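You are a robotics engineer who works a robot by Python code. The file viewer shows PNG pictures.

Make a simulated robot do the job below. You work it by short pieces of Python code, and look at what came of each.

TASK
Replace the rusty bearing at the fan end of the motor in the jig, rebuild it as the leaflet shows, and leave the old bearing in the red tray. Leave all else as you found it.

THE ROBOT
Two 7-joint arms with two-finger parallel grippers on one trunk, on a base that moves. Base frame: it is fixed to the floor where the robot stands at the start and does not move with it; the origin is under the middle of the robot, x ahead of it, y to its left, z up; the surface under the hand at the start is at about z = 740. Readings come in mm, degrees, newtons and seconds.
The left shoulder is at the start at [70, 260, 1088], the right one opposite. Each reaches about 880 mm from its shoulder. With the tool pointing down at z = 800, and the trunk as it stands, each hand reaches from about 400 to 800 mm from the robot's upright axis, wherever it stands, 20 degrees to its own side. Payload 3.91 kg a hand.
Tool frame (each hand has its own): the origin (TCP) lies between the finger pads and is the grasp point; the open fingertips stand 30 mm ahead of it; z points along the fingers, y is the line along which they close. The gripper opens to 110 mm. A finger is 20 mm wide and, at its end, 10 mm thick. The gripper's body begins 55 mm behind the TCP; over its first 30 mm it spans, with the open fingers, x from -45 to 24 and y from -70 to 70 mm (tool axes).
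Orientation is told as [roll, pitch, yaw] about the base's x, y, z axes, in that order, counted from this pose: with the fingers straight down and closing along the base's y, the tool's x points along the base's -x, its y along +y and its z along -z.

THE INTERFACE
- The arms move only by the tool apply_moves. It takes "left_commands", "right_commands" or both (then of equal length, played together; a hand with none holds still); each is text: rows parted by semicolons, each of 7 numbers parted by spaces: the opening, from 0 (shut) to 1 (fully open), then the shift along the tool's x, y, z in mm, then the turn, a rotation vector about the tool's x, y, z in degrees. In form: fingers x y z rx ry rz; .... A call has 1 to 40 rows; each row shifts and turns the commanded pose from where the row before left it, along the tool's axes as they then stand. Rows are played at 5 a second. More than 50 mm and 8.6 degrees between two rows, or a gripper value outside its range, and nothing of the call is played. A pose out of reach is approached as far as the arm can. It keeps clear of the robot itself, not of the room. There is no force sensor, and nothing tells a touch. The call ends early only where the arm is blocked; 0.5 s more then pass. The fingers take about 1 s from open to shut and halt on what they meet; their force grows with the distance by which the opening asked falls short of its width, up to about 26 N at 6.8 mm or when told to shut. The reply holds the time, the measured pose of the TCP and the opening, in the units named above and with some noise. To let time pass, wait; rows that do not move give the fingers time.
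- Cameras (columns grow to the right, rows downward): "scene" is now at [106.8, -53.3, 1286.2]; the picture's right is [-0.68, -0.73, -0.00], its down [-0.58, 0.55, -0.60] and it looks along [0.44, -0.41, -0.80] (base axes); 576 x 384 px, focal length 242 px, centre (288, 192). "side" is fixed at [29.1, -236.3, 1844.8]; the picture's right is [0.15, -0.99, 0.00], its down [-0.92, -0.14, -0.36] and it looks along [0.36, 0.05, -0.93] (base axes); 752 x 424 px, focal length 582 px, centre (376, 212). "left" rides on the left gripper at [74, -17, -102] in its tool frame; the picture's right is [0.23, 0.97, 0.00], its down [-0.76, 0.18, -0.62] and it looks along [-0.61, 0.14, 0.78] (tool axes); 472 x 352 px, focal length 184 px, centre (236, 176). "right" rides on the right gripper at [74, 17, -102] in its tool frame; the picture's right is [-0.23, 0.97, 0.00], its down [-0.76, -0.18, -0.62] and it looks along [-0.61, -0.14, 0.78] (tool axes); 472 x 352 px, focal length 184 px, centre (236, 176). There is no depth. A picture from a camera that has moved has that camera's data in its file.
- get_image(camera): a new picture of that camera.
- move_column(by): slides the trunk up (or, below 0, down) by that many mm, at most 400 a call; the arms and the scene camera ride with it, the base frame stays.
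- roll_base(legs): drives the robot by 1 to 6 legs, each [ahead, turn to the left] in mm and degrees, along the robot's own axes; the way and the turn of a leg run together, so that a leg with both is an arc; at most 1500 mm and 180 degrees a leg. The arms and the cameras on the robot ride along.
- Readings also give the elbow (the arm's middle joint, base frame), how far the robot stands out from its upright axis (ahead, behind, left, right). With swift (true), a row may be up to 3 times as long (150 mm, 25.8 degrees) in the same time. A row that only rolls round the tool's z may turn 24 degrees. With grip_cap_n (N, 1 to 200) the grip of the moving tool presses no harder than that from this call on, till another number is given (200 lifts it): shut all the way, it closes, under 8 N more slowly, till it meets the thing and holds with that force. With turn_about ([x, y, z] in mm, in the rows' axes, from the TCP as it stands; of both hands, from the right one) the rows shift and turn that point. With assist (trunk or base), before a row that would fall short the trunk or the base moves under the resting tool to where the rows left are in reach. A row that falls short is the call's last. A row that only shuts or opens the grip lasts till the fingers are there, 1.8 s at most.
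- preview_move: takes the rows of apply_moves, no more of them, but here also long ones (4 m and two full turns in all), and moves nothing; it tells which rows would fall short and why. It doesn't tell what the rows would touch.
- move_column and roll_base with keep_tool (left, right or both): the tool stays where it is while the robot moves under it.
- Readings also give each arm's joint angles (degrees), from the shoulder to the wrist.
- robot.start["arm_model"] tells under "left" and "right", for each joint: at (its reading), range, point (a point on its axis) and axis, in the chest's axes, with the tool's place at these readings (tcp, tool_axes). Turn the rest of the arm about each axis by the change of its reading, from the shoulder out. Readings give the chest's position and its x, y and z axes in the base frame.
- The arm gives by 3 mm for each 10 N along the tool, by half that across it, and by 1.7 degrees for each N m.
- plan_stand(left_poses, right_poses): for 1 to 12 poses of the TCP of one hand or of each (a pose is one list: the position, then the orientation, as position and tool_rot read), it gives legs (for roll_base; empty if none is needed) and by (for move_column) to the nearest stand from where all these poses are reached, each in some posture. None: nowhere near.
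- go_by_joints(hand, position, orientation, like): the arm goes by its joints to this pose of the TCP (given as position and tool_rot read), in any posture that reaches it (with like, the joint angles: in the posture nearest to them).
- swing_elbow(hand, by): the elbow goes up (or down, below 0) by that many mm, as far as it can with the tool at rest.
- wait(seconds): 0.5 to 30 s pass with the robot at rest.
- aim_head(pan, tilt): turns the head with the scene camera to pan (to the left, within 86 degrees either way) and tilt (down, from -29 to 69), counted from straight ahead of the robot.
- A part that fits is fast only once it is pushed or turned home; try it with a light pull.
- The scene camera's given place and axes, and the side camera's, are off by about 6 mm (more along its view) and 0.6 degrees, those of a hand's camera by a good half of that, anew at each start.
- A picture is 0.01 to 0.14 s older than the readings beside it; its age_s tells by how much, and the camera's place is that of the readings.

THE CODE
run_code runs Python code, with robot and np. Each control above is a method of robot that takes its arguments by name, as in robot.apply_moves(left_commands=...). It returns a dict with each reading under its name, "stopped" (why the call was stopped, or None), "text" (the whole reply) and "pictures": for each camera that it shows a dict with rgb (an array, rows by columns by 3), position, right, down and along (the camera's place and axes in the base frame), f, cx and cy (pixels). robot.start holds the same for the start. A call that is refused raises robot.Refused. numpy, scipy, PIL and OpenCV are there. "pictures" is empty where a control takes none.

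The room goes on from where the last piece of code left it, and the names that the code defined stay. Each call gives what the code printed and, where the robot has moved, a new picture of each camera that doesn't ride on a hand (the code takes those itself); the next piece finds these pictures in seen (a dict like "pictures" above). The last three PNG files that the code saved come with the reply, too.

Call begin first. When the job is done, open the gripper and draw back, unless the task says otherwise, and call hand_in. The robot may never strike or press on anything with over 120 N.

Request:
begin()

```text
The code runs in /workdir/runs/start0.
time_s: 0.0
left_position: [384.9, -45.0, 1128.3]
left_tool_rot: [-0.1, 0.1, 0.0]
left_width: 110.2
left_joint angles: [137.9, -4.8, -90.3, 90.8, -83.5, 47.6, -171.7]
left_elbow: [322.8, 194.9, 1365.3]
right_position: [343.7, -531.2, 1141.8]
right_tool_rot: [0.0, 0.0, 0.0]
right_width: 110.0
right_joint angles: [2.0, 142.7, 0.3, 103.4, -76.3, 51.4, 109.2]
right_elbow: [91.6, -488.8, 1388.7]
trunk travel left (down, up): [-598.0, 342.0]
robot x, y, heading: [-3.5, 2.9, 0.0]
stands out: [432.0, 284.0, 323.0, 602.0]
chest position: [-0.0, 0.2, 1088.0]
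chest axes: [[1.0, 0.0, -0.0001], [0.0, 1.0, 0.0002], [0.0001, -0.0002, 1.0]]
head pan, tilt: [-43.1, 53.1]
at 0 s; pictures: scene, side
```

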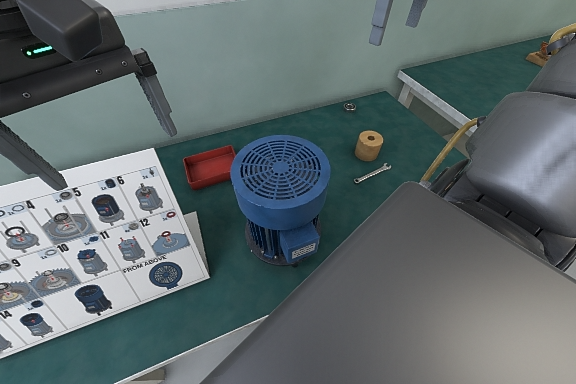

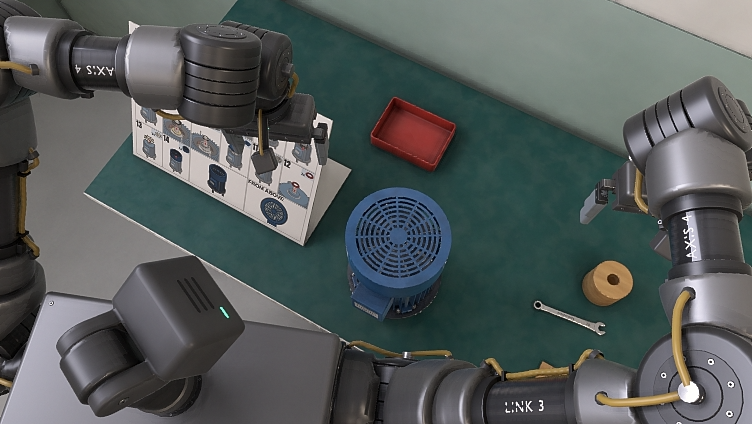

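```python
import numpy as np, cv2, os
from PIL import Image
print(os.getcwd())
print(robot.start.keys())
print(robot.start['arm_model'])
print(robot.start['text'])
def save(p,name,scale=2,crop=None):
    im=Image.fromarray(p['rgb'])
    if crop: im=im.crop(crop)
    im=im.resize((int(im.width*scale),int(im.height*scale)),Image.LANCZOS)
    im.save(name)
r=robot.get_image(camera='left'); print(r['text']); save(r['pictures']['left'],'l.png')
r=robot.get_image(camera='right'); save(r['pictures']['right'],'r.png')
r=robot.get_image(camera='scene'); save(r['pictures']['scene'],'s.png',5,(0,140,230,370))
print({k:v for k,v in r['pictures']['scene'].items() if k!='rgb'})
```

```text
/workdir/runs/start0
dict_keys(['stopped', 'text', 'time_s', 'left_position', 'left_tool_rot', 'left_width', 'left_joint angles', 'left_elbow', 'right_position', 'right_tool_rot', 'right_width', 'right_joint angles', 'right_elbow', 'trunk travel left (down, up)', 'robot x, y, heading', 'stands out', 'chest position', 'chest axes', 'head pan, tilt', 'pictures', 'arm_model'])
{'left': {'at': [137.92, -4.82, -90.28, 90.77, -83.54, 47.61, -171.7], 'range': [[-66.0, 170.0], [-23.0, 147.0], [-147.0, 147.0], [2.0, 144.0], [-84.0, 84.0], [-115.0, 115.0], [-172.0, 172.0]], 'point': [[69.9, 188.0, 0.0], [69.9, 260.4, 0.0], [145.7, 250.9, 84.0], [320.9, 197.8, 277.9], [327.3, -36.2, 283.3], [384.0, -44.5, 231.0], [384.0, -44.5, 176.0]], 'axis': [[0.0, -1.0, 0.0002], [-0.7423, 0.0002, 0.6701], [-0.6677, 0.0838, -0.7397], [0.7425, 0.0047, -0.6698], [-0.667, 0.0972, -0.7387], [0.1447, 0.9895, -0.0005], [-0.0002, 0.0005, 1.0]], 'slides': [False, False, False, False, False, False, False], 'tcp': [384.0, -44.6, 41.0], 'tool_axes': [[-1.0, 0.0004, -0.0002], [0.0004, 1.0, -0.0005], [0.0002, -0.0005, -1.0]]}, 'right':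 {'at': [1.99, 142.7, 0.29, 103.43, -76.26, 51.45, 109.23], 'range': [[-66.0, 170.0], [-23.0, 147.0], [-147.0, 147.0], [2.0, 144.0], [-84.0, 84.0], [-115.0, 115.0], [-172.0, 172.0]], 'point': [[69.9, -187.5, 0.1], [69.9, -259.9, 0.1], [66.7, -328.7, 90.4], [90.4, -489.0, 302.2], [323.8, -473.7, 292.1], [343.8, -530.9, 243.8], [343.8, -531.0, 188.8]], 'axis': [[0.0, -1.0, 0.0002], [-0.9994, 0.0, -0.0348], [-0.0277, -0.6058, 0.7951], [-0.0261, 0.7956, 0.6052], [0.2052, -0.5883, 0.7822], [0.9442, 0.3294, 0.0001], [0.0001, -0.0002, -1.0]], 'slides': [False, False, False, False, False, False, False], 'tcp': [343.8, -531.0, 53.8], 'tool_axes': [[-1.0, -0.0001, -0.0001], [-0.0001, 1.0, -0.0002], [0.0001, -0.0002, -1.0]]}}
time_s: 0.0
left_position: [384.9, -45.0, 1128.3]
left_tool_rot: [-0.1, 0.1, 0.0]
left_width: 110.2
left_joint angles: [137.9, -4.8, -90.3, 90.8, -83.5, 47.6, -171.7]
left_elbow: [322.8, 194.9, 1365.3]
right_position: [343.7, -531.2, 1141.8]
right_tool_rot: [0.0, 0.0, 0.0]
right_width: 110.0
right_joint angles: [2.0, 142.7, 0.3, 103.4, -76.3, 51.4, 109.2]
right_elbow: [91.6, -488.8, 1388.7]
trunk travel left (down, up): [-598.0, 342.0]
robot x, y, heading: [-3.5, 2.9, 0.0]
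stands out: [432.0, 284.0, 323.0, 602.0]
chest position: [-0.0, 0.2, 1088.0]
chest axes: [[1.0, 0.0, -0.0001], [0.0, 1.0, 0.0002], [0.0001, -0.0002, 1.0]]
head pan, tilt: [-43.1, 53.1]
taken
{'position': array([ 106.8,  -53.3, 1286.2]), 'right': array([-6.834e-01, -7.300e-01, -1.000e-04]), 'down': array([-0.5836,  0.5464, -0.6007]), 'along': array([ 0.4386, -0.4105, -0.7995]), 'f': 242.3, 'cx': 288.0, 'cy': 192.0, 'age_s': 0.04}
at 0 s; pictures: l.png, r.png, s.png
```

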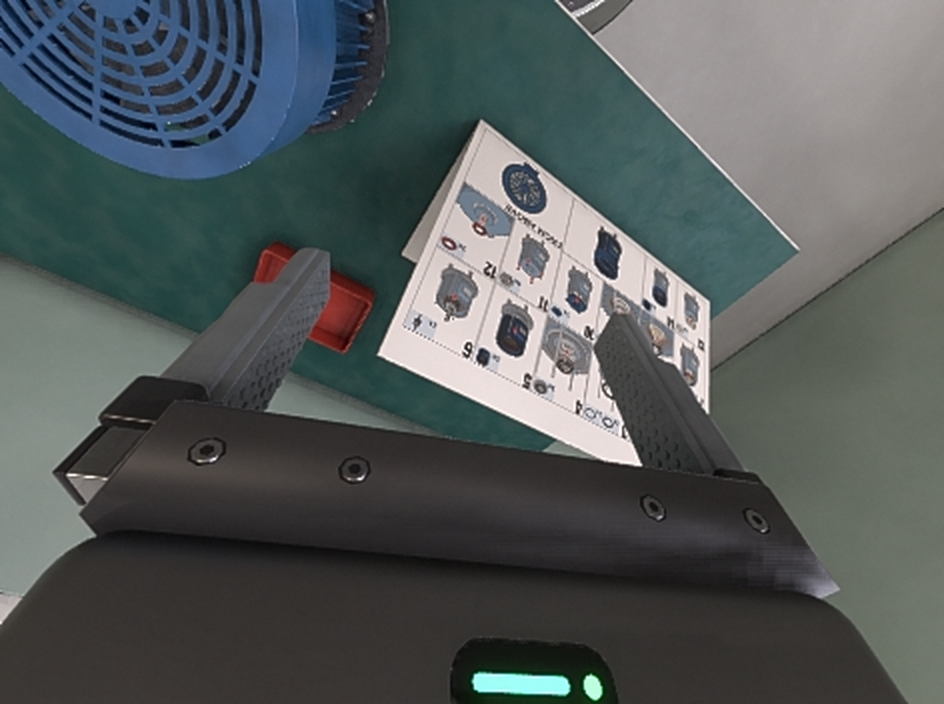

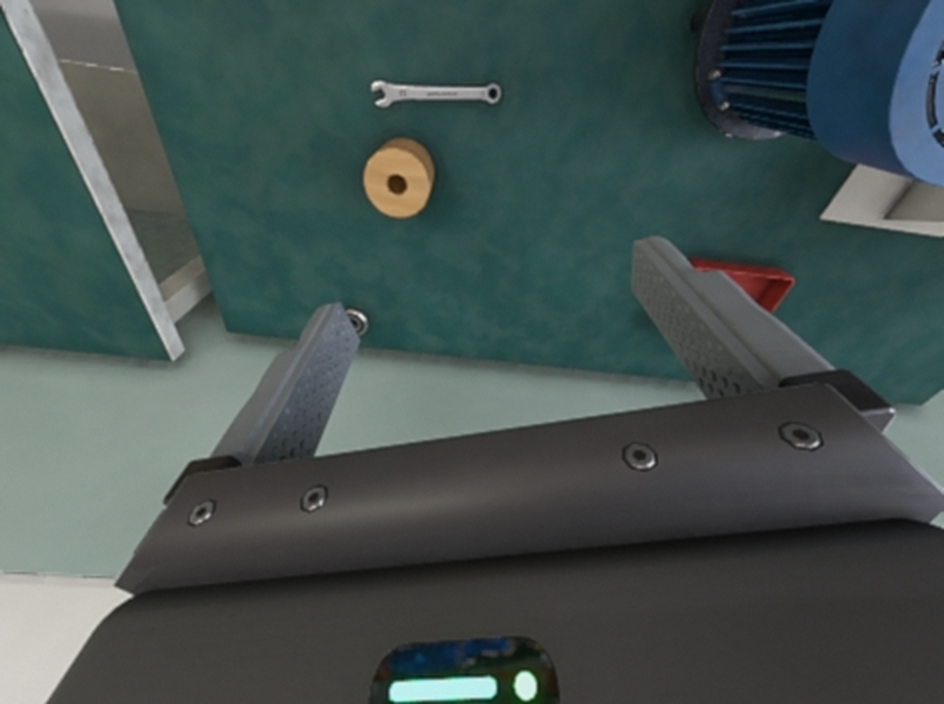

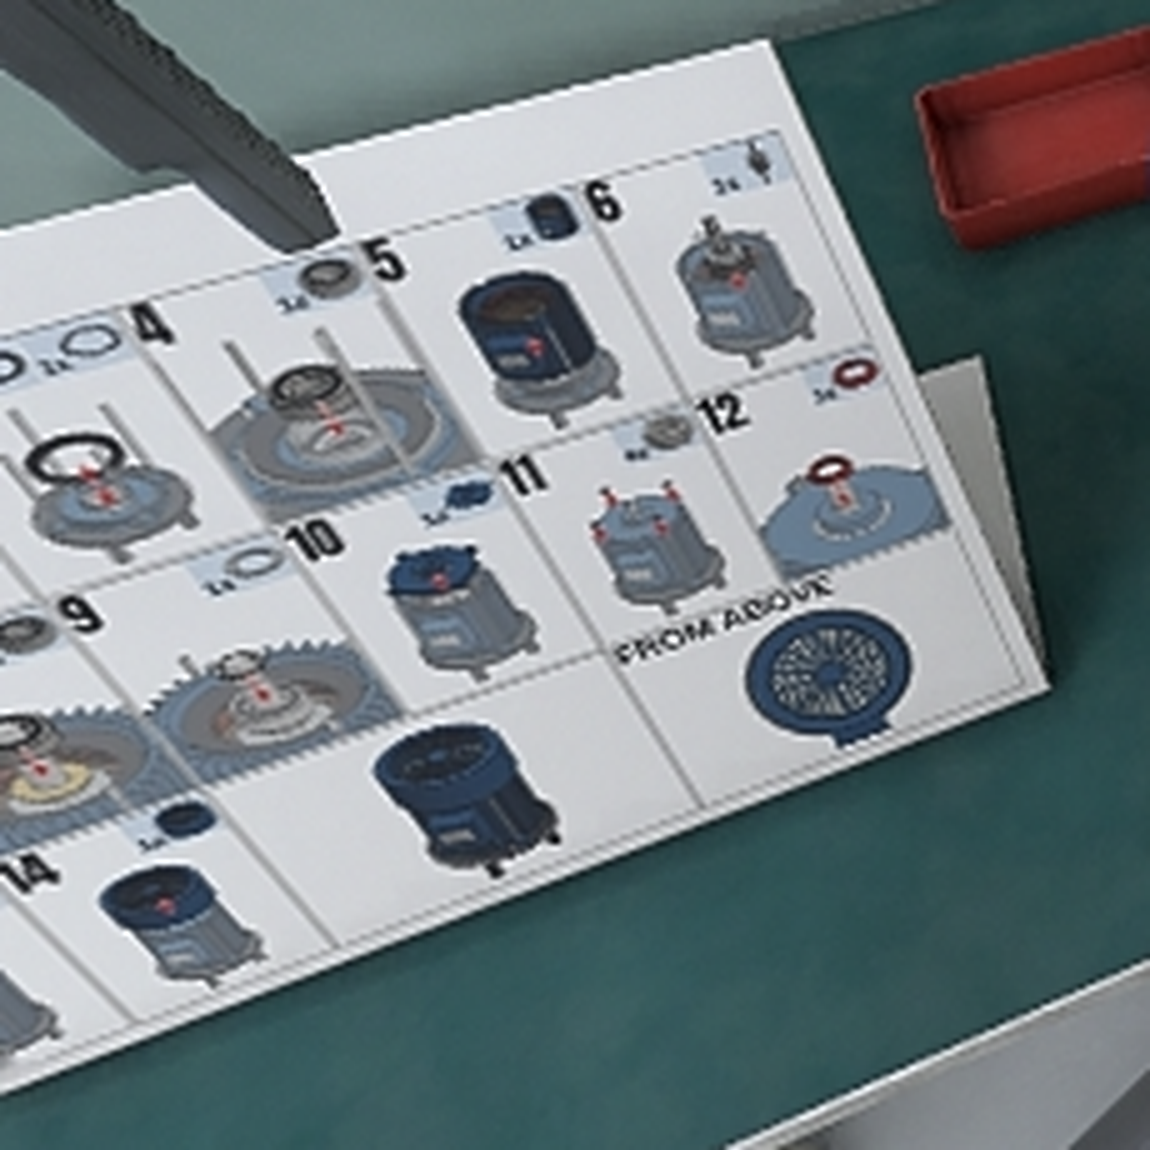

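```python
from scipy.spatial.transform import Rotation as Rot
R0=np.diag([-1.,1,-1])
def rpy2R(rpy): return Rot.from_euler('xyz',rpy,degrees=True).as_matrix()@R0
def R2rpy(R): return Rot.from_matrix(R@R0.T).as_euler('xyz',degrees=True)
def ray(p,u,v):
    d=p['along']+p['right']*(u-p['cx'])/p['f']+p['down']*(v-p['cy'])/p['f']
    return np.array(p['position'],float),d/np.linalg.norm(d)
def onz(p,u,v,z):
    o,d=ray(p,u,v); return o+d*(z-o[2])/d[2]
def proj(p,X):
    d=np.array(X,float)-p['position']; z=d@p['along']
    return np.stack([p['cx']+p['f']*(d@p['right'])/z,p['cy']+p['f']*(d@p['down'])/z],-1)
def tri(obs):
    A=np.zeros((3,3));b=np.zeros(3)
    for p,u,v in obs:
        o,d=ray(p,u,v);M=np.eye(3)-np.outer(d,d);A+=M;b+=M@o
    X=np.linalg.solve(A,b)
    return X,[np.round(proj(p,X)-[u,v],1) for p,u,v in obs]
np.set_printoptions(precision=1,suppress=True,linewidth=160)
S0=robot.start['pictures']['scene'];D0=robot.start['pictures']['side']
L0=robot.get_image(camera='left')['pictures']['left'];Rr0=robot.get_image(camera='right')['pictures']['right']
print('cover',tri([(S0,281,167),(D0,399,236)]))
print('wood',tri([(S0,371,138),(D0,613,280),(Rr0,199,92)]))
print('wrench ring',tri([(S0,357,181),(D0,538,305),(Rr0,247,46.5)]))
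print('wrench open',tri([(S0,388,166),(D0,600,328),(Rr0,190,46.5)]))
print('leaflet br',tri([(S0,209.5,277.5),(D0,304,246),(L0,240.5,60)]))
print('leaflet tr',tri([(S0,154,148),(L0,189,178)]))
print('bearing',onz(S0,350,107,745),onz(Rr0,177,161,745))
for uv in [(83,193),(237,0),(330,331)]: print(onz(D0,*uv,740))
for uv in [(387,91),(130,378),(266,317),(180,142),(440,139)]: print('S',onz(S0,*uv,740))
print('tray',onz(D0,412,135,750))
print('leaf bl',onz(D0,134,154,740))
r=robot.aim_head(pan=10,tilt=50)
r=robot.get_image(camera='scene');save(r['pictures']['scene'],'s.png',2)
```

```text
cover (array([ 318.8, -230.3,  991.1]), [array([-2.5, -1.1]), array([1. , 2.7])])
wood (array([ 357.9, -625.3,  800. ]), [array([-1.7, -1.2]), array([-1.1,  2.2]), array([-1.4, -0.6])])
wrench ring (array([ 303. , -502.4,  748.8]), [array([-1.9, -1.8]), array([-1.9,  2.5]), array([-1.6, -0.8])])
wrench open (array([ 276.3, -623.8,  742.8]), [array([-1.9, -1.5]), array([-0.6,  3.6]), array([-0.5, -0.1])])
leaflet br (array([362.9, -40.7, 722.3]), [array([-1.4, -0.3]), array([0.8, 1.5]), array([-0. ,  0.1])])
leaflet tr (array([ 551.5, -102.9,  953.3]), [array([-0.7,  0.4]), array([-0.8, -0.1])])
bearing [ 537.4 -778.5  745. ] [ 553.4 -779.2  745. ]
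[405.4 430.9 740. ]
[937.7 233.3 740. ]
[ 202.7 -122.5  740. ]
S [ 507.3 -984.8  740. ]
S [295.8 156.8 740. ]
S [205.1 -84.  740. ]
S [ 805.1 -213.3  740. ]
S [ 219.2 -860.9  740. ]
tray [ 634.7 -222.7  750. ]
leaf bl [507.7 353.6 740. ]
at 2 s; pictures: scene, side, s.png
```

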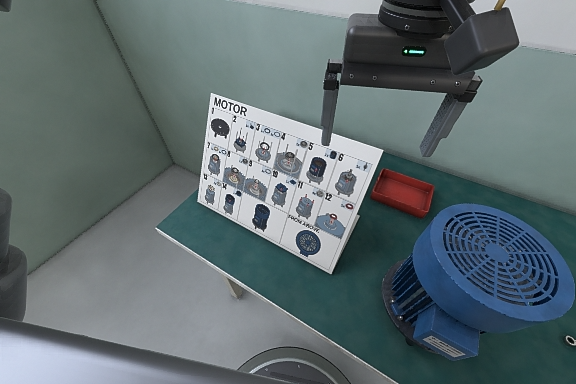

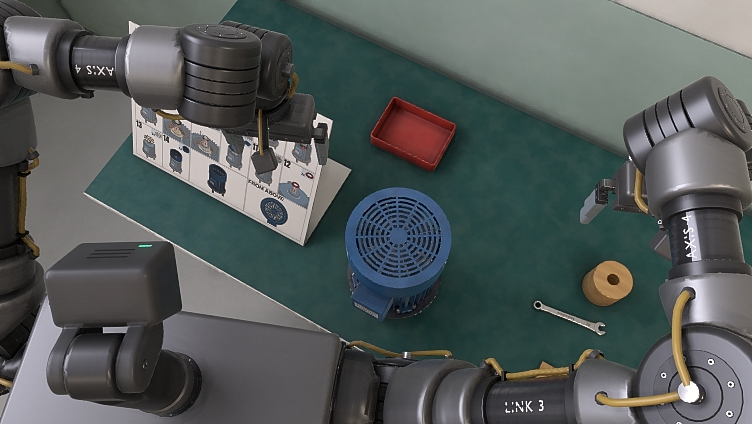

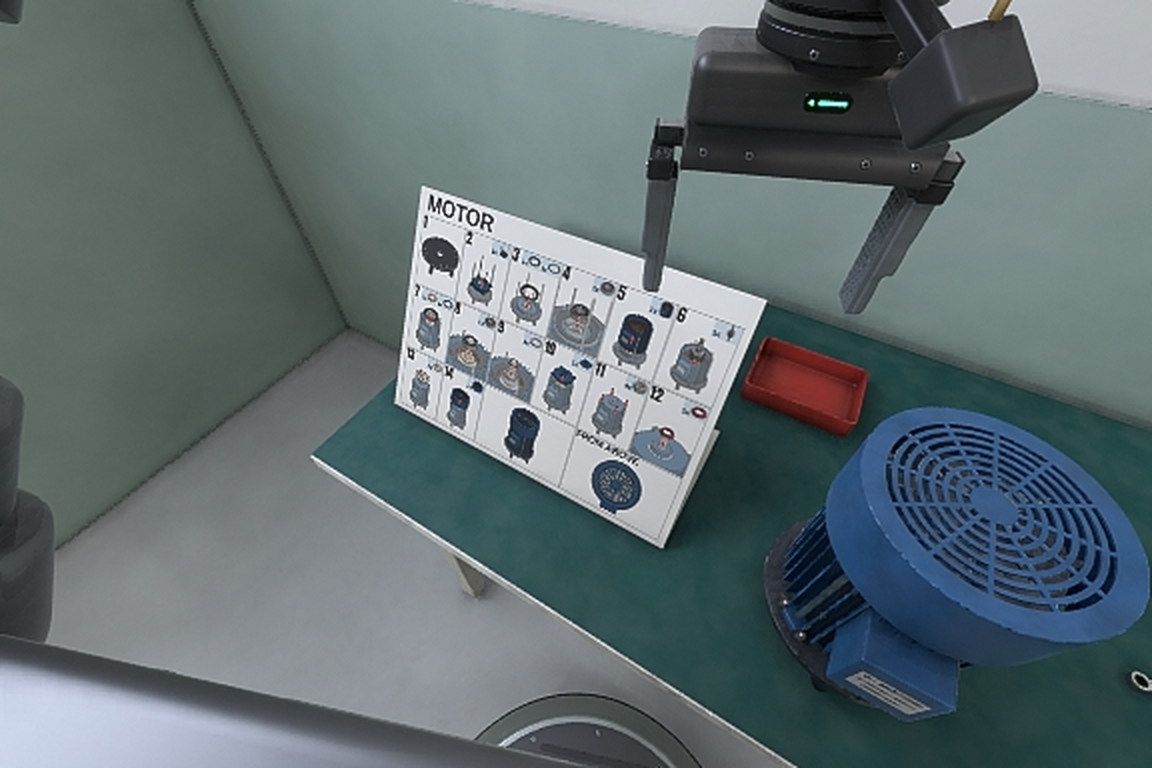

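```python
S1=r['pictures']['scene']
print('br',tri([(S0,209.5,277.5),(D0,304,246),(L0,240.5,60),(S1,332,274)]))
print('tr',tri([(S0,154,148),(L0,189,178),(S1,383.5,150)]))
print('bl',tri([(D0,134,154),(S1,197,202),(L0,355,150)]))
print('tl',tri([(D0,129,21),(S1,211,93)]))
print('table corner',tri([(D0,83,193),(S1,155,228),(L0,399.5,125)]))
st={'r':robot.wait(seconds=0.5)}
CAMPOS={'left':np.array([74,-17,-102.]),'right':np.array([74,17,-102.])}
def pose(h,r=None):
    r=r or st['r']
    return np.array(r[h+'_position'],float),rpy2R(r[h+'_tool_rot'])
grip={'left':1.0,'right':1.0}
cmd={h:pose(h) for h in ('left','right')}
def rows_to(p0,Ra,p1,Rb,g,step=40,rstep=7,n=None):
    rv=Rot.from_matrix(Ra.T@Rb).as_rotvec()
    if n is None: n=int(max(1,np.ceil(np.linalg.norm(p1-p0)/step),np.ceil(np.degrees(np.linalg.norm(rv))/rstep)))
    rows=[];R=Ra.copy()
    for i in range(n):
        d=R.T@((p1-p0)/n)
        rows.append([g,*d,*np.degrees(rv/n)])
        R=R@Rot.from_rotvec(rv/n).as_matrix()
    return rows
def txt(rows): return ';'.join(' '.join('%.4f'%x for x in r) for r in rows)
def rep(h,r=None):
    r=r or st['r']
    print(h,'pos',np.array(r[h+'_position']),'rot',np.array(r[h+'_tool_rot']),'w',r[h+'_width'],'j',np.round(r[h+'_joint angles']),'el',np.round(r[h+'_elbow']),'stop',r['stopped'])
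def sync(h=None):
    for k in ([h] if h else ['left','right']): cmd[k]=pose(k)
def path(h,pts,g=None,step=40,rstep=7,quiet=False,hold=0,**kw):
    if g is not None: grip[h]=g
    p,R=cmd[h];rows=[]
    for q,Q in pts:
        q=p if q is None else np.array(q,float)
        Q=R if Q is None else (rpy2R(Q) if np.ndim(Q)==1 else Q)
        rows+=rows_to(p,R,q,Q,grip[h],step,rstep);p,R=q,Q
    rows+=[[grip[h],0,0,0,0,0,0]]*hold
    for i in range(0,len(rows),40):
        r=robot.apply_moves(**{h+'_commands':txt(rows[i:i+40])},**kw);st['r']=r
        if r['stopped']:
            print('STOPPED',r['text']);sync(h);return r
    cmd[h]=(p,R)
    if not quiet: rep(h);print('   err',pose(h)[0]-p,np.degrees(Rot.from_matrix(pose(h)[1]@R.T).as_rotvec()))
    return r
def mv(h,q=None,Q=None,**kw): return path(h,[(q,Q)],**kw)
def rel(h,d,**kw): return mv(h,cmd[h][0]+np.array(d,float),**kw)
def prev(h,pts):
    p,R=cmd[h];rows=[]
    for q,Q in pts:
        q=p if q is None else np.array(q,float)
        Q=R if Q is None else (rpy2R(Q) if np.ndim(Q)==1 else Q)
        rows+=rows_to(p,R,q,Q,grip[h],60,12);p,R=q,Q
    r=robot.preview_move(**{h+'_commands':txt(rows)});print(r['text']);return r
def gj(h,q,Q,like=None):
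    Q=np.array(Q,float)
    if Q.ndim==2: Q=R2rpy(Q)
    kw={} if like is None else {'like':[float(x) for x in like]}
    r=robot.go_by_joints(hand=h,position=[float(x) for x in q],orientation=[float(x) for x in Q],**kw);st['r']=r;sync(h);rep(h);return r
def pic(c,name=None,scale=2,crop=None):
    p=robot.get_image(camera=c)['pictures'][c]
    if name: save(p,name,scale,crop)
    return p
prev('left',[([400,100,1050],[0,-20,-20]),([400,100,950],[0,-35,-20])])
```

```text
br (array([358.5, -43.9, 737.9]), [array([-1. , -2.1]), array([1. , 1.4]), array([-0.8, -1.6]), array([-2.5, -0.4])])
tr (array([ 526.5, -102.2,  976.8]), [array([-0.7, -2. ]), array([-2.1, -2.4]), array([-2.9, -0.1])])
bl (array([505.4, 349.7, 742.2]), [array([1. , 0.8]), array([-1.7, -1.8]), array([-1. , -1.1])])
tl (array([655.7, 302.3, 991.7]), [array([2.8, 0.3]), array([-1.9, -0.6])])
table corner (array([410. , 434.6, 727.9]), [array([1.7, 0. ]), array([-2.4, -1.4]), array([-1.1, -1.2])])
left hand would fall short: row 5 (row 5: joint 4 at its end (1 is at the shoulder); short by 37.0 mm and 6.0 degrees; the last pose is in reach with the trunk moved by -100.0 mm; with assist the robot looks for a place from which the rows are in reach)
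at 2 s; pictures: scene, side
```

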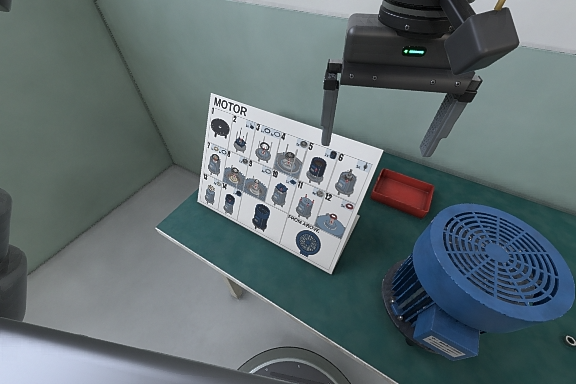

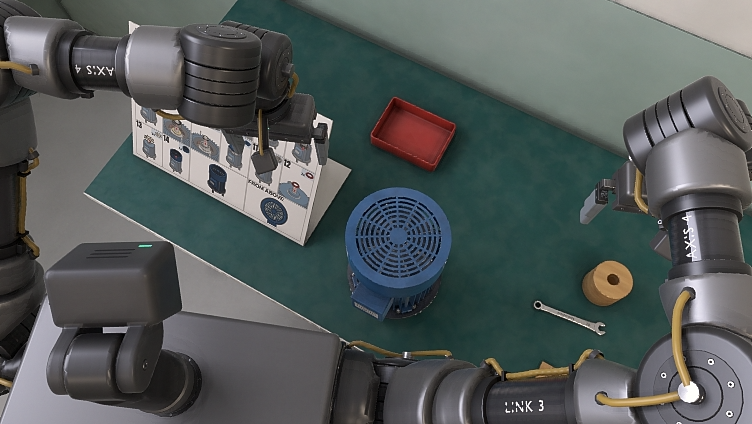

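```python
mv('left',[420,120,1050],[0,-20,-20])
p=pic('left');Lp1=p
Image.fromarray(p['rgb']).rotate(180).resize((1416,1056),Image.LANCZOS).save('l.png')
```

```text
left pos [ 413.    93.5 1064.6] rot [ -0.4 -16.6 -16.7] w 110.2 j [ 158.   11. -129.  128.  -34.   25. -173.] el [ 228.  308. 1430.] stop None
   err [ -7.  -26.5  14.6] [0.7 3.3 3.2]
at 4 s; pictures: scene, side, l.png
```

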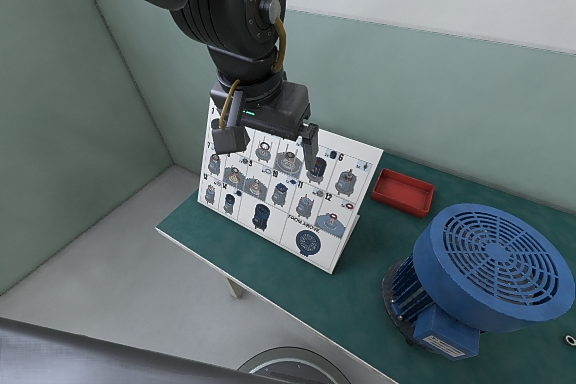

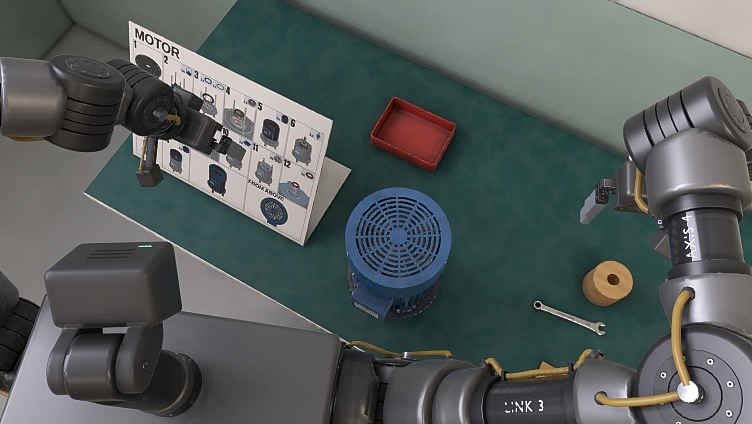

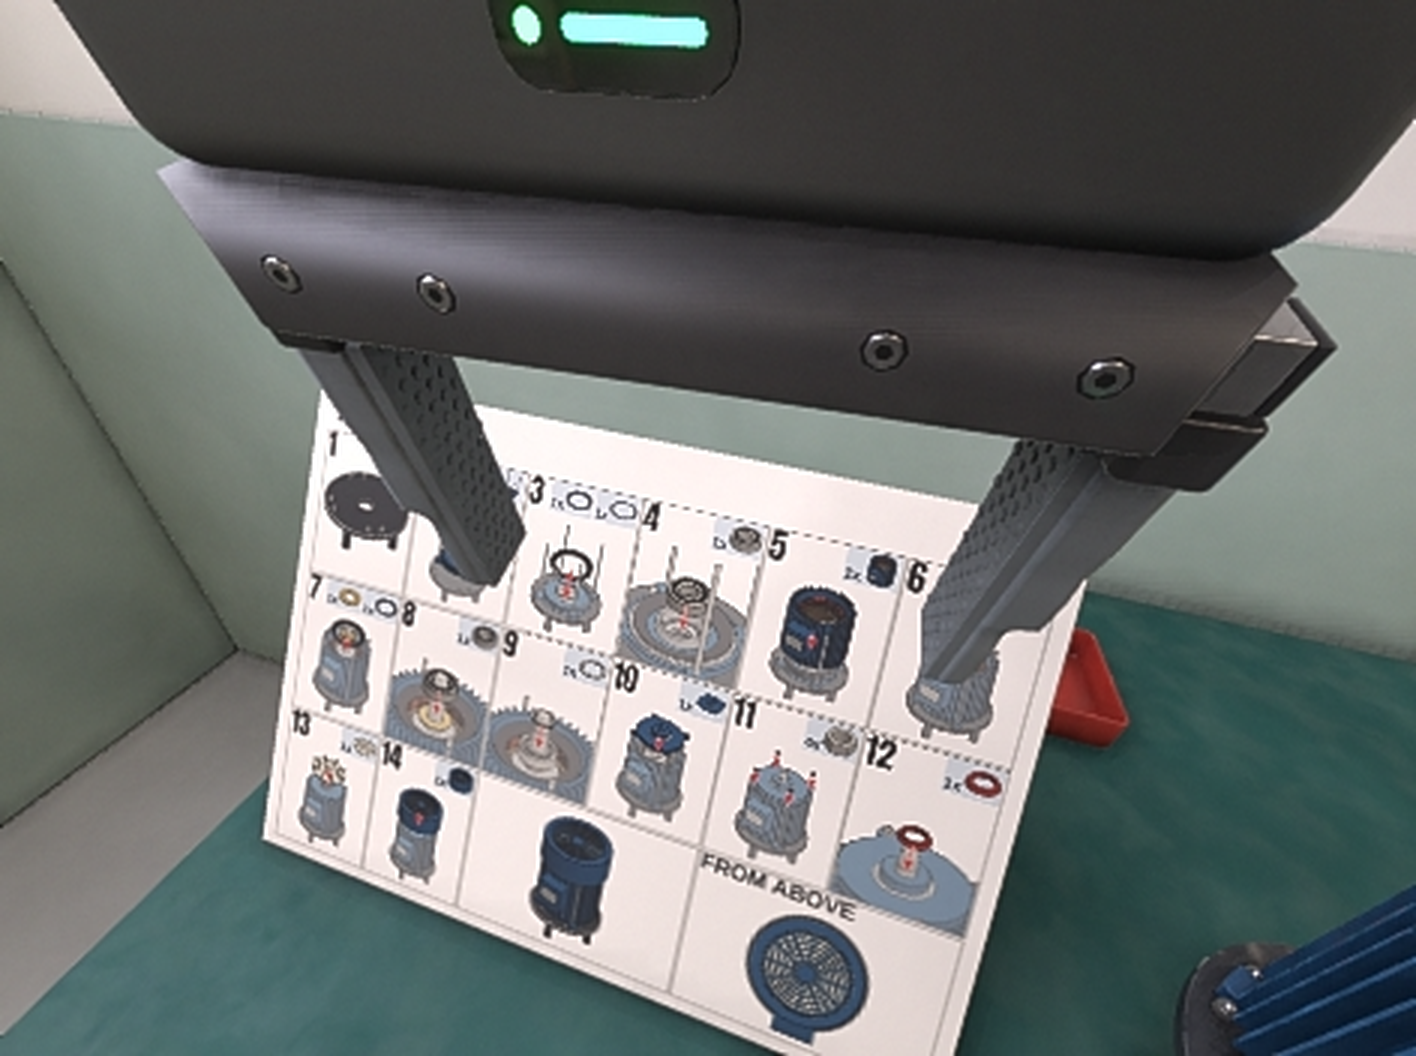

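```python
print(st['r']['text'])
print(st['r'].keys())
st['r']=robot.wait(seconds=0.5);rep('left');rep('right');print(st['r']['chest position'])
AM=robot.start['arm_model']
def fk(h,q,chest=None,full=False):
    m=AM[h];R=np.eye(3);t=np.zeros(3);pts=[];axs=[]
    for i in range(7):
        a=np.array(m['axis'][i]);a=a/np.linalg.norm(a);p=np.array(m['point'][i])
        pts.append(R@p+t);axs.append(R@a)
        Ri=Rot.from_rotvec(a*np.radians(q[i]-m['at'][i])).as_matrix()
        t=t+R@(p-Ri@p);R=R@Ri
    P=R@np.array(m['tcp'])+t;Q=R@np.array(m['tool_axes']).T
    if chest is None: chest=(np.array(st['r']['chest position']),np.array(st['r']['chest axes']).T)
    c,C=chest
    if full: return C@P+c,C@Q,np.array(pts)@C.T+c,np.array(axs)@C.T
    return C@P+c,C@Q
P,Q=fk('left',st['r']['left_joint angles']);print(P,R2rpy(Q))
```

```text
time_s: 4.1
left_position: [413.0, 93.5, 1064.6]
left_tool_rot: [-0.4, -16.6, -16.7]
left_width: 110.2
left_joint angles: [158.1, 10.7, -128.8, 127.5, -34.4, 25.0, -172.8]
left_elbow: [227.9, 307.5, 1429.7]
left hand out of reach, approached as far as the arm can: row 5 (row 5: joint 7 at its end (1 is at the shoulder); short by 31.0 mm and 5.0 degrees)
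right_position: [343.2, -531.6, 1141.8]
right_tool_rot: [0.0, 0.0, 0.0]
right_width: 110.0
right_joint angles: [1.9, 142.7, 0.3, 103.3, -76.3, 51.5, 109.1]
right_elbow: [91.6, -488.8, 1388.7]
left joints allow a turn about the tool's z of: [0.0, -340.0]
trunk travel left (down, up): [-598.0, 342.0]
robot x, y, heading: [-3.5, 2.9, 0.0]
stands out: [449.0, 284.0, 386.0, 602.0]
chest position: [-0.5, -0.6, 1087.7]
chest axes: [[1.0, 0.0002, 0.0006], [-0.0002, 1.0, 0.0004], [-0.0006, -0.0004, 1.0]]
head pan, tilt: [10.0, 50.1]
dict_keys(['stopped', 'text', 'time_s', 'left_position', 'left_tool_rot', 'left_width', 'left_joint angles', 'left_elbow', 'left hand out of reach, approached as far as the arm can', 'right_position', 'right_tool_rot', 'right_width', 'right_joint angles', 'right_elbow', "left joints allow a turn about the tool's z of", 'trunk travel left (down, up)', 'robot x, y, heading', 'stands out', 'chest position', 'chest axes', 'head pan, tilt', 'pictures'])
left pos [ 413.4   93.6 1064.3] rot [ -0.4 -16.7 -16.8] w 110.2 j [ 158.   11. -129.  128.  -34.   25. -173.] el [ 228.  308. 1430.] stop None
right pos [ 343.6 -531.5 1141.7] rot [0. 0. 0.] w 110.0 j [  2. 143.   0. 103. -76.  52. 109.] el [  92. -489. 1389.] stop None
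[-0.1, -0.4, 1087.7]
[ 413.5   92.9 1063.3] [ -0.4 -16.7 -16.8]
at 5 s; pictures: scene, side
```

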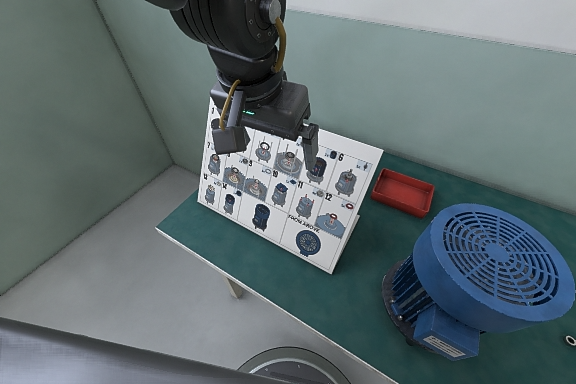

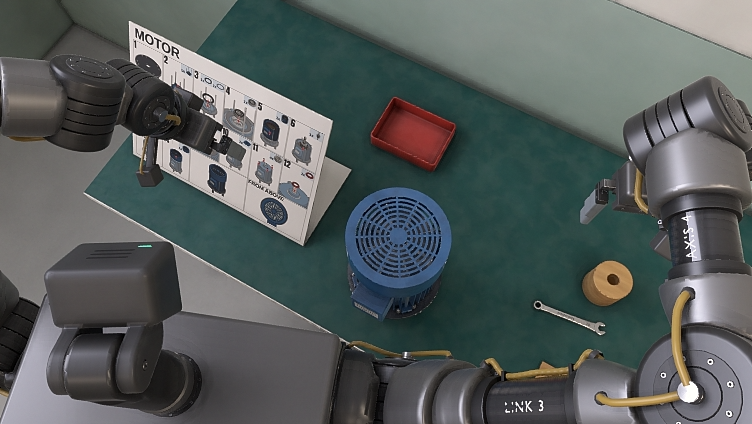

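```python
def ik(h,P,Q,q0,chest=None,it=120,center=0.05):
    lo,hi=np.array(AM[h]['range']).T;q=np.array(q0,float);mid=(lo+hi)/2;hw=(hi-lo)/2
    for k in range(it):
        p,R,pts,axs=fk(h,q,chest,True)
        e=np.r_[(P-p)/200,Rot.from_matrix(Q@R.T).as_rotvec()]
        J=np.vstack([np.cross(axs,p-pts).T/200,axs.T])
        Jp=J.T@np.linalg.inv(J@J.T+1e-3*np.eye(6))
        u=(q-mid)/hw
        N=np.eye(7)-np.linalg.pinv(J)@J
        dq=Jp@e-(N@(u**5*center*6) if k<it-12 else 0)
        m=np.abs(dq).max()
        if m>0.3: dq*=0.3/m
        q=np.clip(q+np.degrees(dq),lo,hi)
        if m<2e-4: break
    p,R,pts,axs=fk(h,q,chest,True)
    err=np.linalg.norm(P-p)+np.degrees(np.linalg.norm(Rot.from_matrix(Q@R.T).as_rotvec()))
    return q,err,np.minimum(q-lo,hi-q).min(),pts[3]
def iks(h,P,Q,n=16,chest=None,show=True,seed=0):
    P=np.array(P,float);Q=rpy2R(Q) if np.ndim(Q)==1 else Q
    rg=np.random.default_rng(seed);lo,hi=np.array(AM[h]['range']).T;out=[]
    for i in range(n):
        q,e,m,el=ik(h,P,Q,lo+(hi-lo)*rg.uniform(.1,.9,7),chest,it=70)
        if e<2 and all(np.abs(q-o[0]).max()>25 for o in out): out.append((q,m,el))
    out.sort(key=lambda o:-o[1])
    if show:
        for q,m,el in out: print('  ',np.round(q),'margin %.0f'%m,'elbow',np.round(el))
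    return out
def path(h,pts,g=None,step=40,rstep=7,quiet=False,hold=0,**kw):
    if g is not None: grip[h]=g
    p,R=cmd[h];rows=[]
    for q,Q in pts:
        q=p if q is None else np.array(q,float)
        Q=R if Q is None else (rpy2R(Q) if np.ndim(Q)==1 else Q)
        rows+=rows_to(p,R,q,Q,grip[h],step,rstep);p,R=q,Q
    rows+=[[grip[h],0,0,0,0,0,0]]*hold
    for i in range(0,len(rows),40):
        r=robot.apply_moves(**{h+'_commands':txt(rows[i:i+40])},**kw);st['r']=r
        bad=[k for k in r if 'out of reach' in k or 'short' in k or 'block' in k]
        if r['stopped'] or bad:
            print('STOPPED',r['stopped'],[(k,r[k]) for k in bad]);rep(h);sync(h);raise RuntimeError('move ended early')
    cmd[h]=(p,R)
    if not quiet: rep(h);print('   err',pose(h)[0]-p,np.degrees(Rot.from_matrix(pose(h)[1]@R.T).as_rotvec()))
    return r
sync()
import time
t=time.time()
for P,Q in [([450,230,900],[0,-30,-20]),([450,230,900],[0,-55,-20]),([450,230,900],[0,-80,160-180]),([450,230,900],rpy2R([0,-55,-20])@np.diag([-1,-1,1])),([450,230,900],rpy2R([0,-40,-20])@Rot.from_euler('z',-90,degrees=True).as_matrix())]:
    print(P);iks('left',P,Q)
print(time.time()-t)
```

```text
[450, 230, 900]
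   [-49. 145.  41. 142. -43. -24. 163.] margin 2 elbow [ 328.  458. 1283.]
   [ 118.   42. -115.  143.  -64.  -22.  166.] margin 1 elbow [ 340.  495. 1214.]
[450, 230, 900]
[450, 230, 900]
[450, 230, 900]
[450, 230, 900]
3.805030584335327
at 5 s; pictures: none, as the robot has not moved
```

```python
ims=[]
for pan,tilt in [(86,45),(-86,45),(86,10),(-86,10)]:
    robot.aim_head(pan=pan,tilt=tilt);ims.append(pic('scene')['rgb'])
Image.fromarray(np.vstack([np.hstack(ims[:2]),np.hstack(ims[2:])])).save('o.png')
st['r']=robot.aim_head(pan=-35,tilt=50)
```

```text
at 17 s; pictures: scene, side, o.png
```

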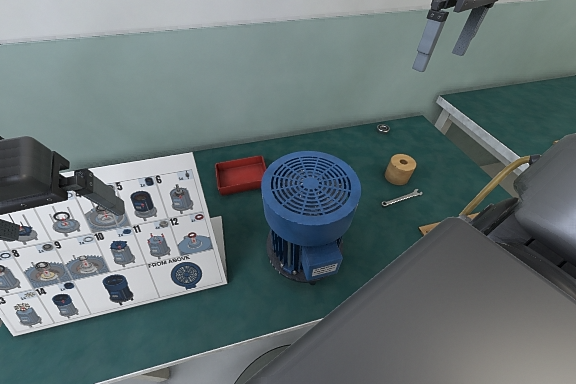

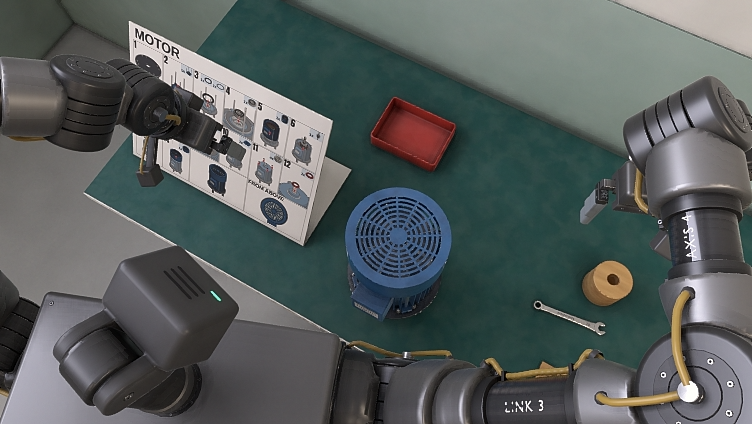

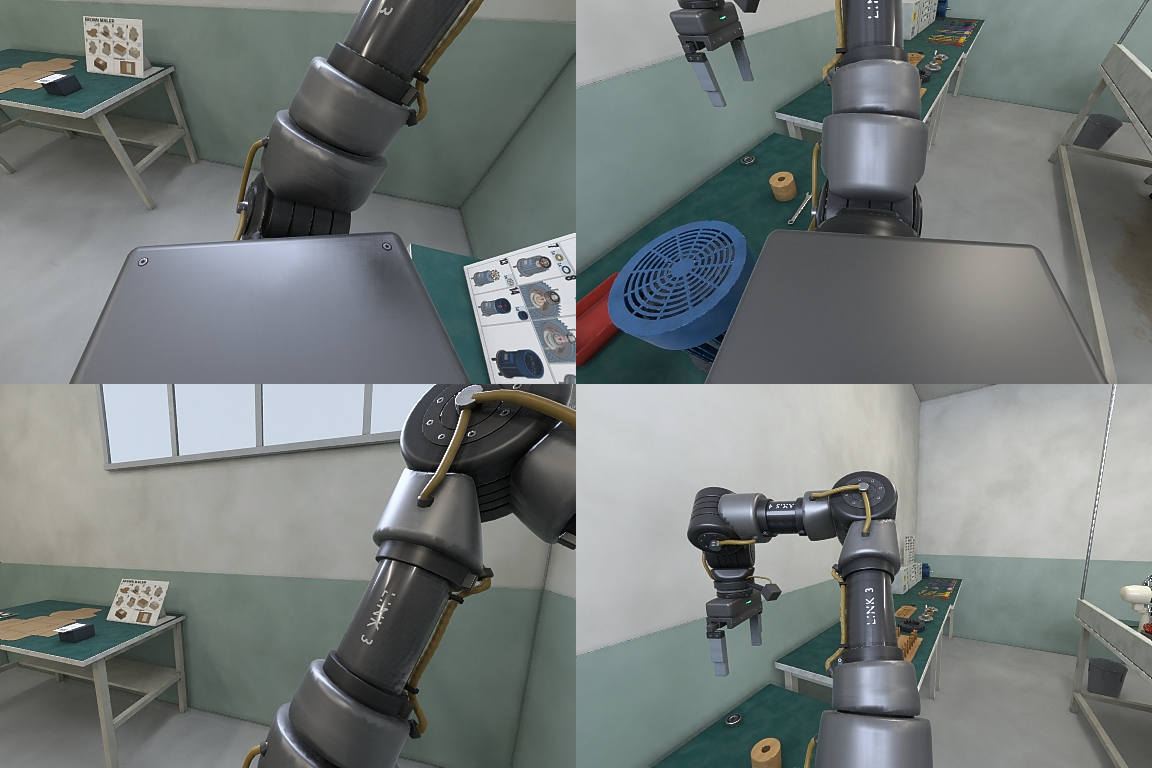

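```python
st['r']=robot.move_column(by=80)
st['r']=robot.roll_base(legs=[[-150,0],[0,-20]])
print(st['r']['text']);sync()
st['r']=robot.aim_head(pan=-15,tilt=45)
for P,Q in [([450,230,900],[0,-30,-20]),([450,230,900],[0,-55,-20]),([450,230,900],rpy2R([0,-55,-20])@np.diag([-1,-1,1])),([450,230,900],rpy2R([0,-80,-20])@np.diag([-1,-1,1])),([450,230,900],rpy2R([0,-40,-20])@Rot.from_euler('z',-90,degrees=True).as_matrix())]:
    print(P);iks('left',P,Q)
```

```text
time_s: 21.7
left_position: [274.1, -50.4, 1143.4]
left_tool_rot: [-0.4, -16.6, -36.3]
left_width: 110.2
left_joint angles: [158.6, 10.3, -129.6, 127.5, -33.5, 25.0, -172.7]
left_elbow: [168.2, 215.7, 1510.0]
right_position: [-0.4, -616.0, 1221.8]
right_tool_rot: [0.0, 0.0, -19.6]
right_width: 110.0
right_joint angles: [2.0, 142.7, 0.2, 103.4, -76.2, 51.5, 109.2]
right_elbow: [-224.9, -491.7, 1471.5]
trunk travel left (down, up): [-679.0, 261.0]
robot x, y, heading: [-145.1, 0.4, -19.5]
stands out: [450.0, 284.0, 385.0, 601.0]
chest position: [-147.0, 0.1, 1168.2]
chest axes: [[0.942, -0.3355, -0.0003], [0.3355, 0.942, -0.0002], [0.0004, 0.0001, 1.0]]
head pan, tilt: [-35.0, 50.1]
[450, 230, 900]
   [112.  -4. 126. 125.  63. -27. 152.] margin 19 elbow [ 345.  102. 1290.]
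   [ 86.  72. -92. 125. -66. -28. 137.] margin 18 elbow [ 262.  502. 1156.]
   [-49. 124.  19. 126. -31. -25. 141.] margin 17 elbow [ 284.  449. 1291.]
[450, 230, 900]
   [ -1.  66.  -6. 132. -40. -49.  96.] margin 12 elbow [ 148.  536. 1010.]
   [ 49.  82. -77. 132. -11. -49.  96.] margin 12 elbow [ 192.  550. 1121.]
   [-57. 116.   4. 132.  25. -49.  97.] margin 9 elbow [ 268.  489. 1232.]
[450, 230, 900]
   [ -1.  67.  -7. 132. -39. -49. -84.] margin 12 elbow [ 150.  538. 1016.]
   [ 46.  82. -73. 132. -11. -49. -84.] margin 12 elbow [ 190.  550. 1119.]
[450, 230, 900]
   [  16.   73.  -69.  127.   54.  -32. -135.] margin 17 elbow [ 170.  539. 1039.]
   [ -13.   20.   25.  128.  -28.  -31. -143.] margin 16 elbow [  3. 376. 821.]
   [ -19.   53.  -10.  128.   19.  -30. -138.] margin 16 elbow [ 64. 519. 939.]
[450, 230, 900]
   [  65.   76.  -73.  129.  -57.  -38. -142.] margin 15 elbow [ 232.  524. 1125.]
   [ 111.    4.  132.  129.   69.  -39. -133.] margin 15 elbow [ 359.  150. 1287.]
   [ -48.  122.   10.  129.  -15.  -37. -139.] margin 15 elbow [ 277.  461. 1283.]
at 23 s; pictures: scene, side
```

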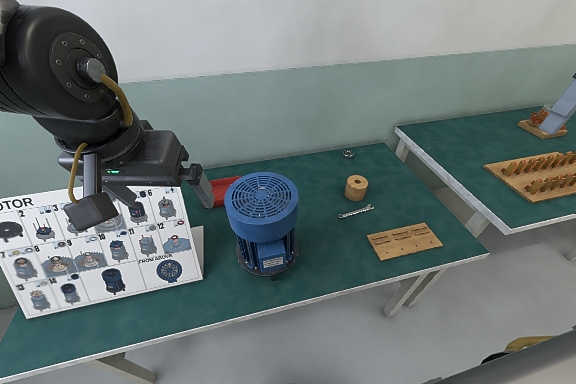

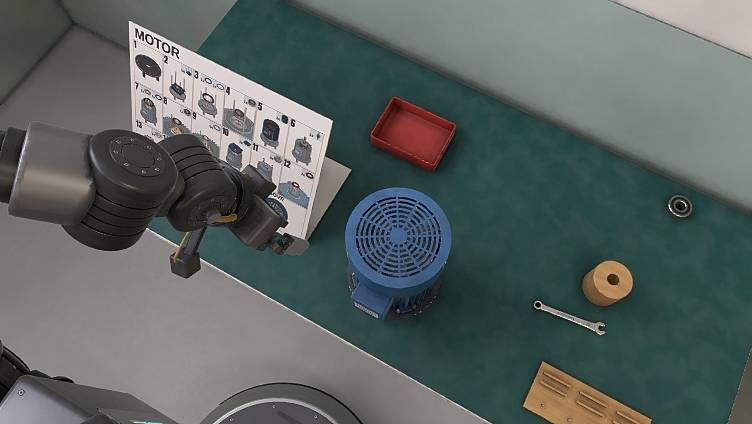

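```python
o=iks('left',[360,230,1110],[0,-45,-20])
q,e,m,el=ik('left',np.array([360,230,1110.]),rpy2R([0,-45,-20]),[49,82,-77,132,-11,-49,96]);print(q,e,m,el)
gj('left',[360,230,1110],[0,-45,-20],like=q)
Lp2=pic('left','l.png')
```

```text
[ 146.4   74.5 -107.2  144.   -84.    -4.3  170.1] 64.41476461487115 0.0 [ 200.4  531.1 1271.3]
Traceback (most recent call last):
  File "code9", line 4, in <module>
    gj('left',[360,230,1110],[0,-45,-20],like=q)
    ~~^^^^^^^^^^^^^^^^^^^^^^^^^^^^^^^^^^^^^^^^^^
  File "code3", line 58, in gj
    r=robot.go_by_joints(hand=h,position=[float(x) for x in q],orientation=[float(x) for x in Q],**kw);st['r']=r;sync(h);rep(h);return r
Refused: it found no way there; nothing moved
at 23 s; pictures: scene, side
```

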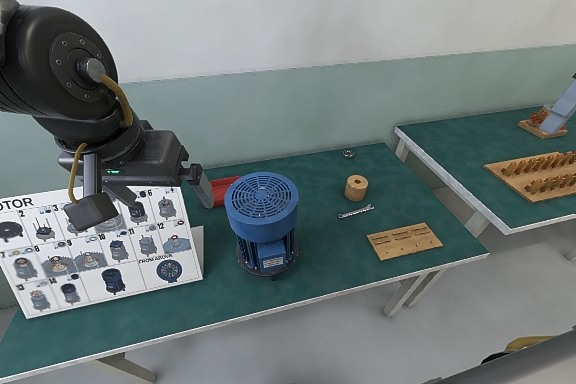

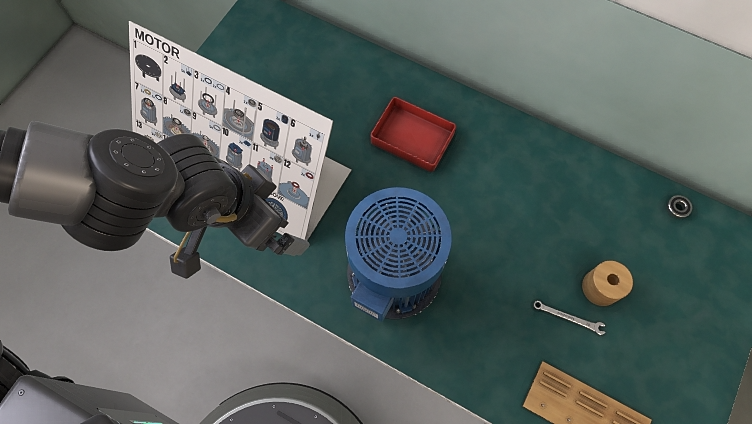

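```python
P=np.array([480,160,1110.])
o=iks('left',P,[0,-35,-20])
q,e,m,el=ik('left',P,rpy2R([0,-35,-20]),[49,82,-77,132,-11,-49,96]);print(q,e,m,el)
if e<2:
    gj('left',P,[0,-35,-20],like=q)
    Lp2=pic('left','l.png')
```

```text
[-32. 131.  42. 123. -56.  -3. 156.] margin 16 elbow [ 248.  423. 1381.]
   [ 130.   56. -109.  122.  -76.   -5.  154.] margin 8 elbow [ 282.  439. 1313.]
   [140. -18. 124. 122.  58.  -3. 171.] margin 1 elbow [ 210.   48. 1437.]
[ 130.2   55.9 -109.2  121.7  -75.6   -5.2  154.2] 3.815349125138648e-06 8.435263409462749 [ 281.7  438.9 1312.8]
left pos [ 481.2  160.1 1110.3] rot [  0.2 -35.1 -20.1] w 110.2 j [ 131.   56. -111.  122.  -75.   -6.  154.] el [ 280.  437. 1316.] stop None
at 29 s; pictures: scene, side, l.png
```

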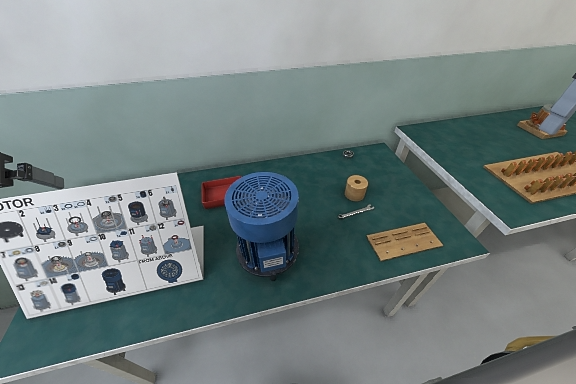

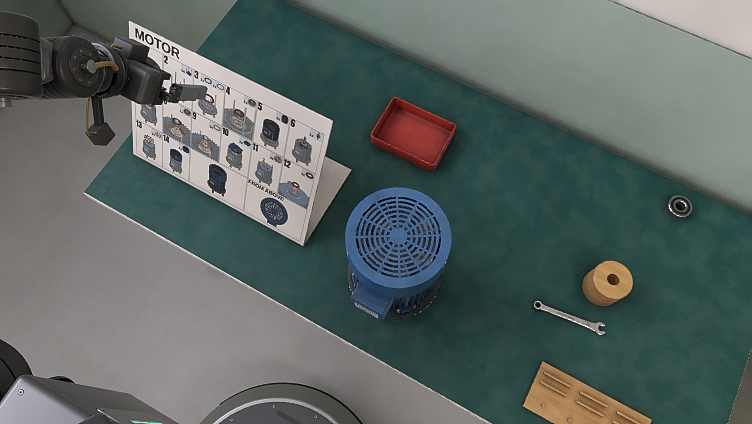

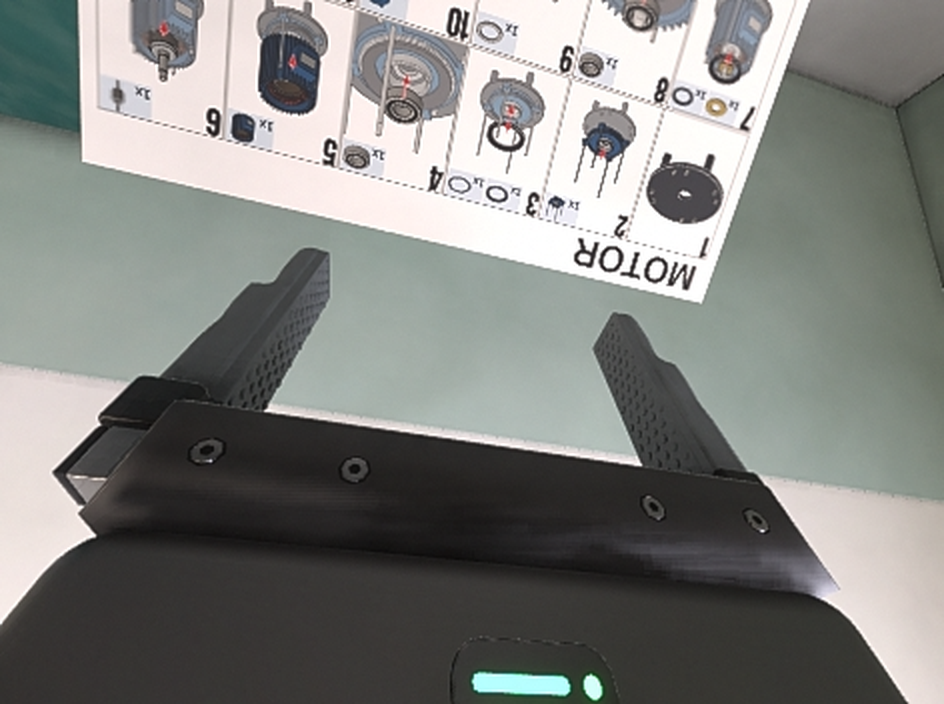

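```python
tr=tri([(S0,154,148),(L0,189,178),(S1,383.5,150),(Lp2,41,80.5)]);tl=tri([(D0,129,21),(S1,211,93),(Lp2,351.5,151)])
br=tri([(S0,209.5,277.5),(D0,304,246),(L0,240.5,60),(S1,332,274)]);bl=tri([(D0,134,154),(S1,197,202),(L0,355,150),(Lp1,472-262/3,352-838/3)])
print(tr,tl,br,bl)
tr,tl,br,bl=tr[0],tl[0],br[0],bl[0]
ex=(br-bl)+(tr-tl);ex/=np.linalg.norm(ex);ey=(tl-bl)+(tr-br);ey-=ex*(ey@ex);ey/=np.linalg.norm(ey);en=np.cross(ex,ey);Lc=(tr+tl+br+bl)/4
print(ex*100,ey*100,en*100,Lc,[(c-Lc)@np.array([ex,ey,en]).T for c in (tr,tl,br,bl)])
def rect(p,x0,x1,y0,y1,s=6):
    X,Y=np.meshgrid(np.arange(x0,x1,1/s),np.arange(y1,y0,-1/s))
    uv=proj(p,Lc+X[...,None]*ex+Y[...,None]*ey).astype(np.float32)
    return cv2.remap(p['rgb'],uv[...,0]-.5,uv[...,1]-.5,cv2.INTER_LANCZOS4)
Rl=np.array([-ey,-ex,-en]).T;print(R2rpy(Rl),np.linalg.det(Rl))
def lp(x,y,d): return Lc+x*ex+y*ey+d*en
prev('left',[(lp(-130,50,140),Rl),(lp(-130,50,70),Rl),(lp(130,50,70),Rl),(lp(130,-20,70),Rl),(lp(-130,-20,70),Rl)])
```

```text
(array([ 498.4,  -97.2, 1002.9]), [array([-3.1, -4. ]), array([-1.2, -5.1]), array([-0.5, -1.6]), array([ 1.4, -2.9])]) (array([ 649.3,  299.7, 1000.9]), [array([ 1.1, -0. ]), array([-2.9, -2.8]), array([-2.9, -3.8])]) (array([358.5, -43.9, 737.9]), [array([-1. , -2.1]), array([1. , 1.4]), array([-0.8, -1.6]), array([-2.5, -0.4])]) (array([507. , 351.9, 742.4]), [array([ 0.2, -0.1]), array([-2.2, -2.4]), array([-0.7, -0.5]), array([-2.3, -2.6])])
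[-35.3 -93.6  -0.3] [ 46.6 -17.8  86.7] [-81.1  30.5  49.9] [503.3 127.6 871. ] [array([211.7, 152.2,   1.2]), array([-212.9,  149.8,   -1.2]), array([ 212. , -152.2,   -1.2]), array([-210.8, -149.8,    1.2])]
[  0.3 -60.1 -21. ] 1.0000000000000002
left hand would fall short: row 9, 10, 11, 12, 13, 14, 15, 16, 17 (row 9: joint 3, 7 at its end (1 is at the shoulder); short by 5.0 mm and 0.0 degrees; another posture of the arm reaches the last pose; with assist the robot looks for a place from which the rows are in reach)
at 29 s; pictures: scene, side
```

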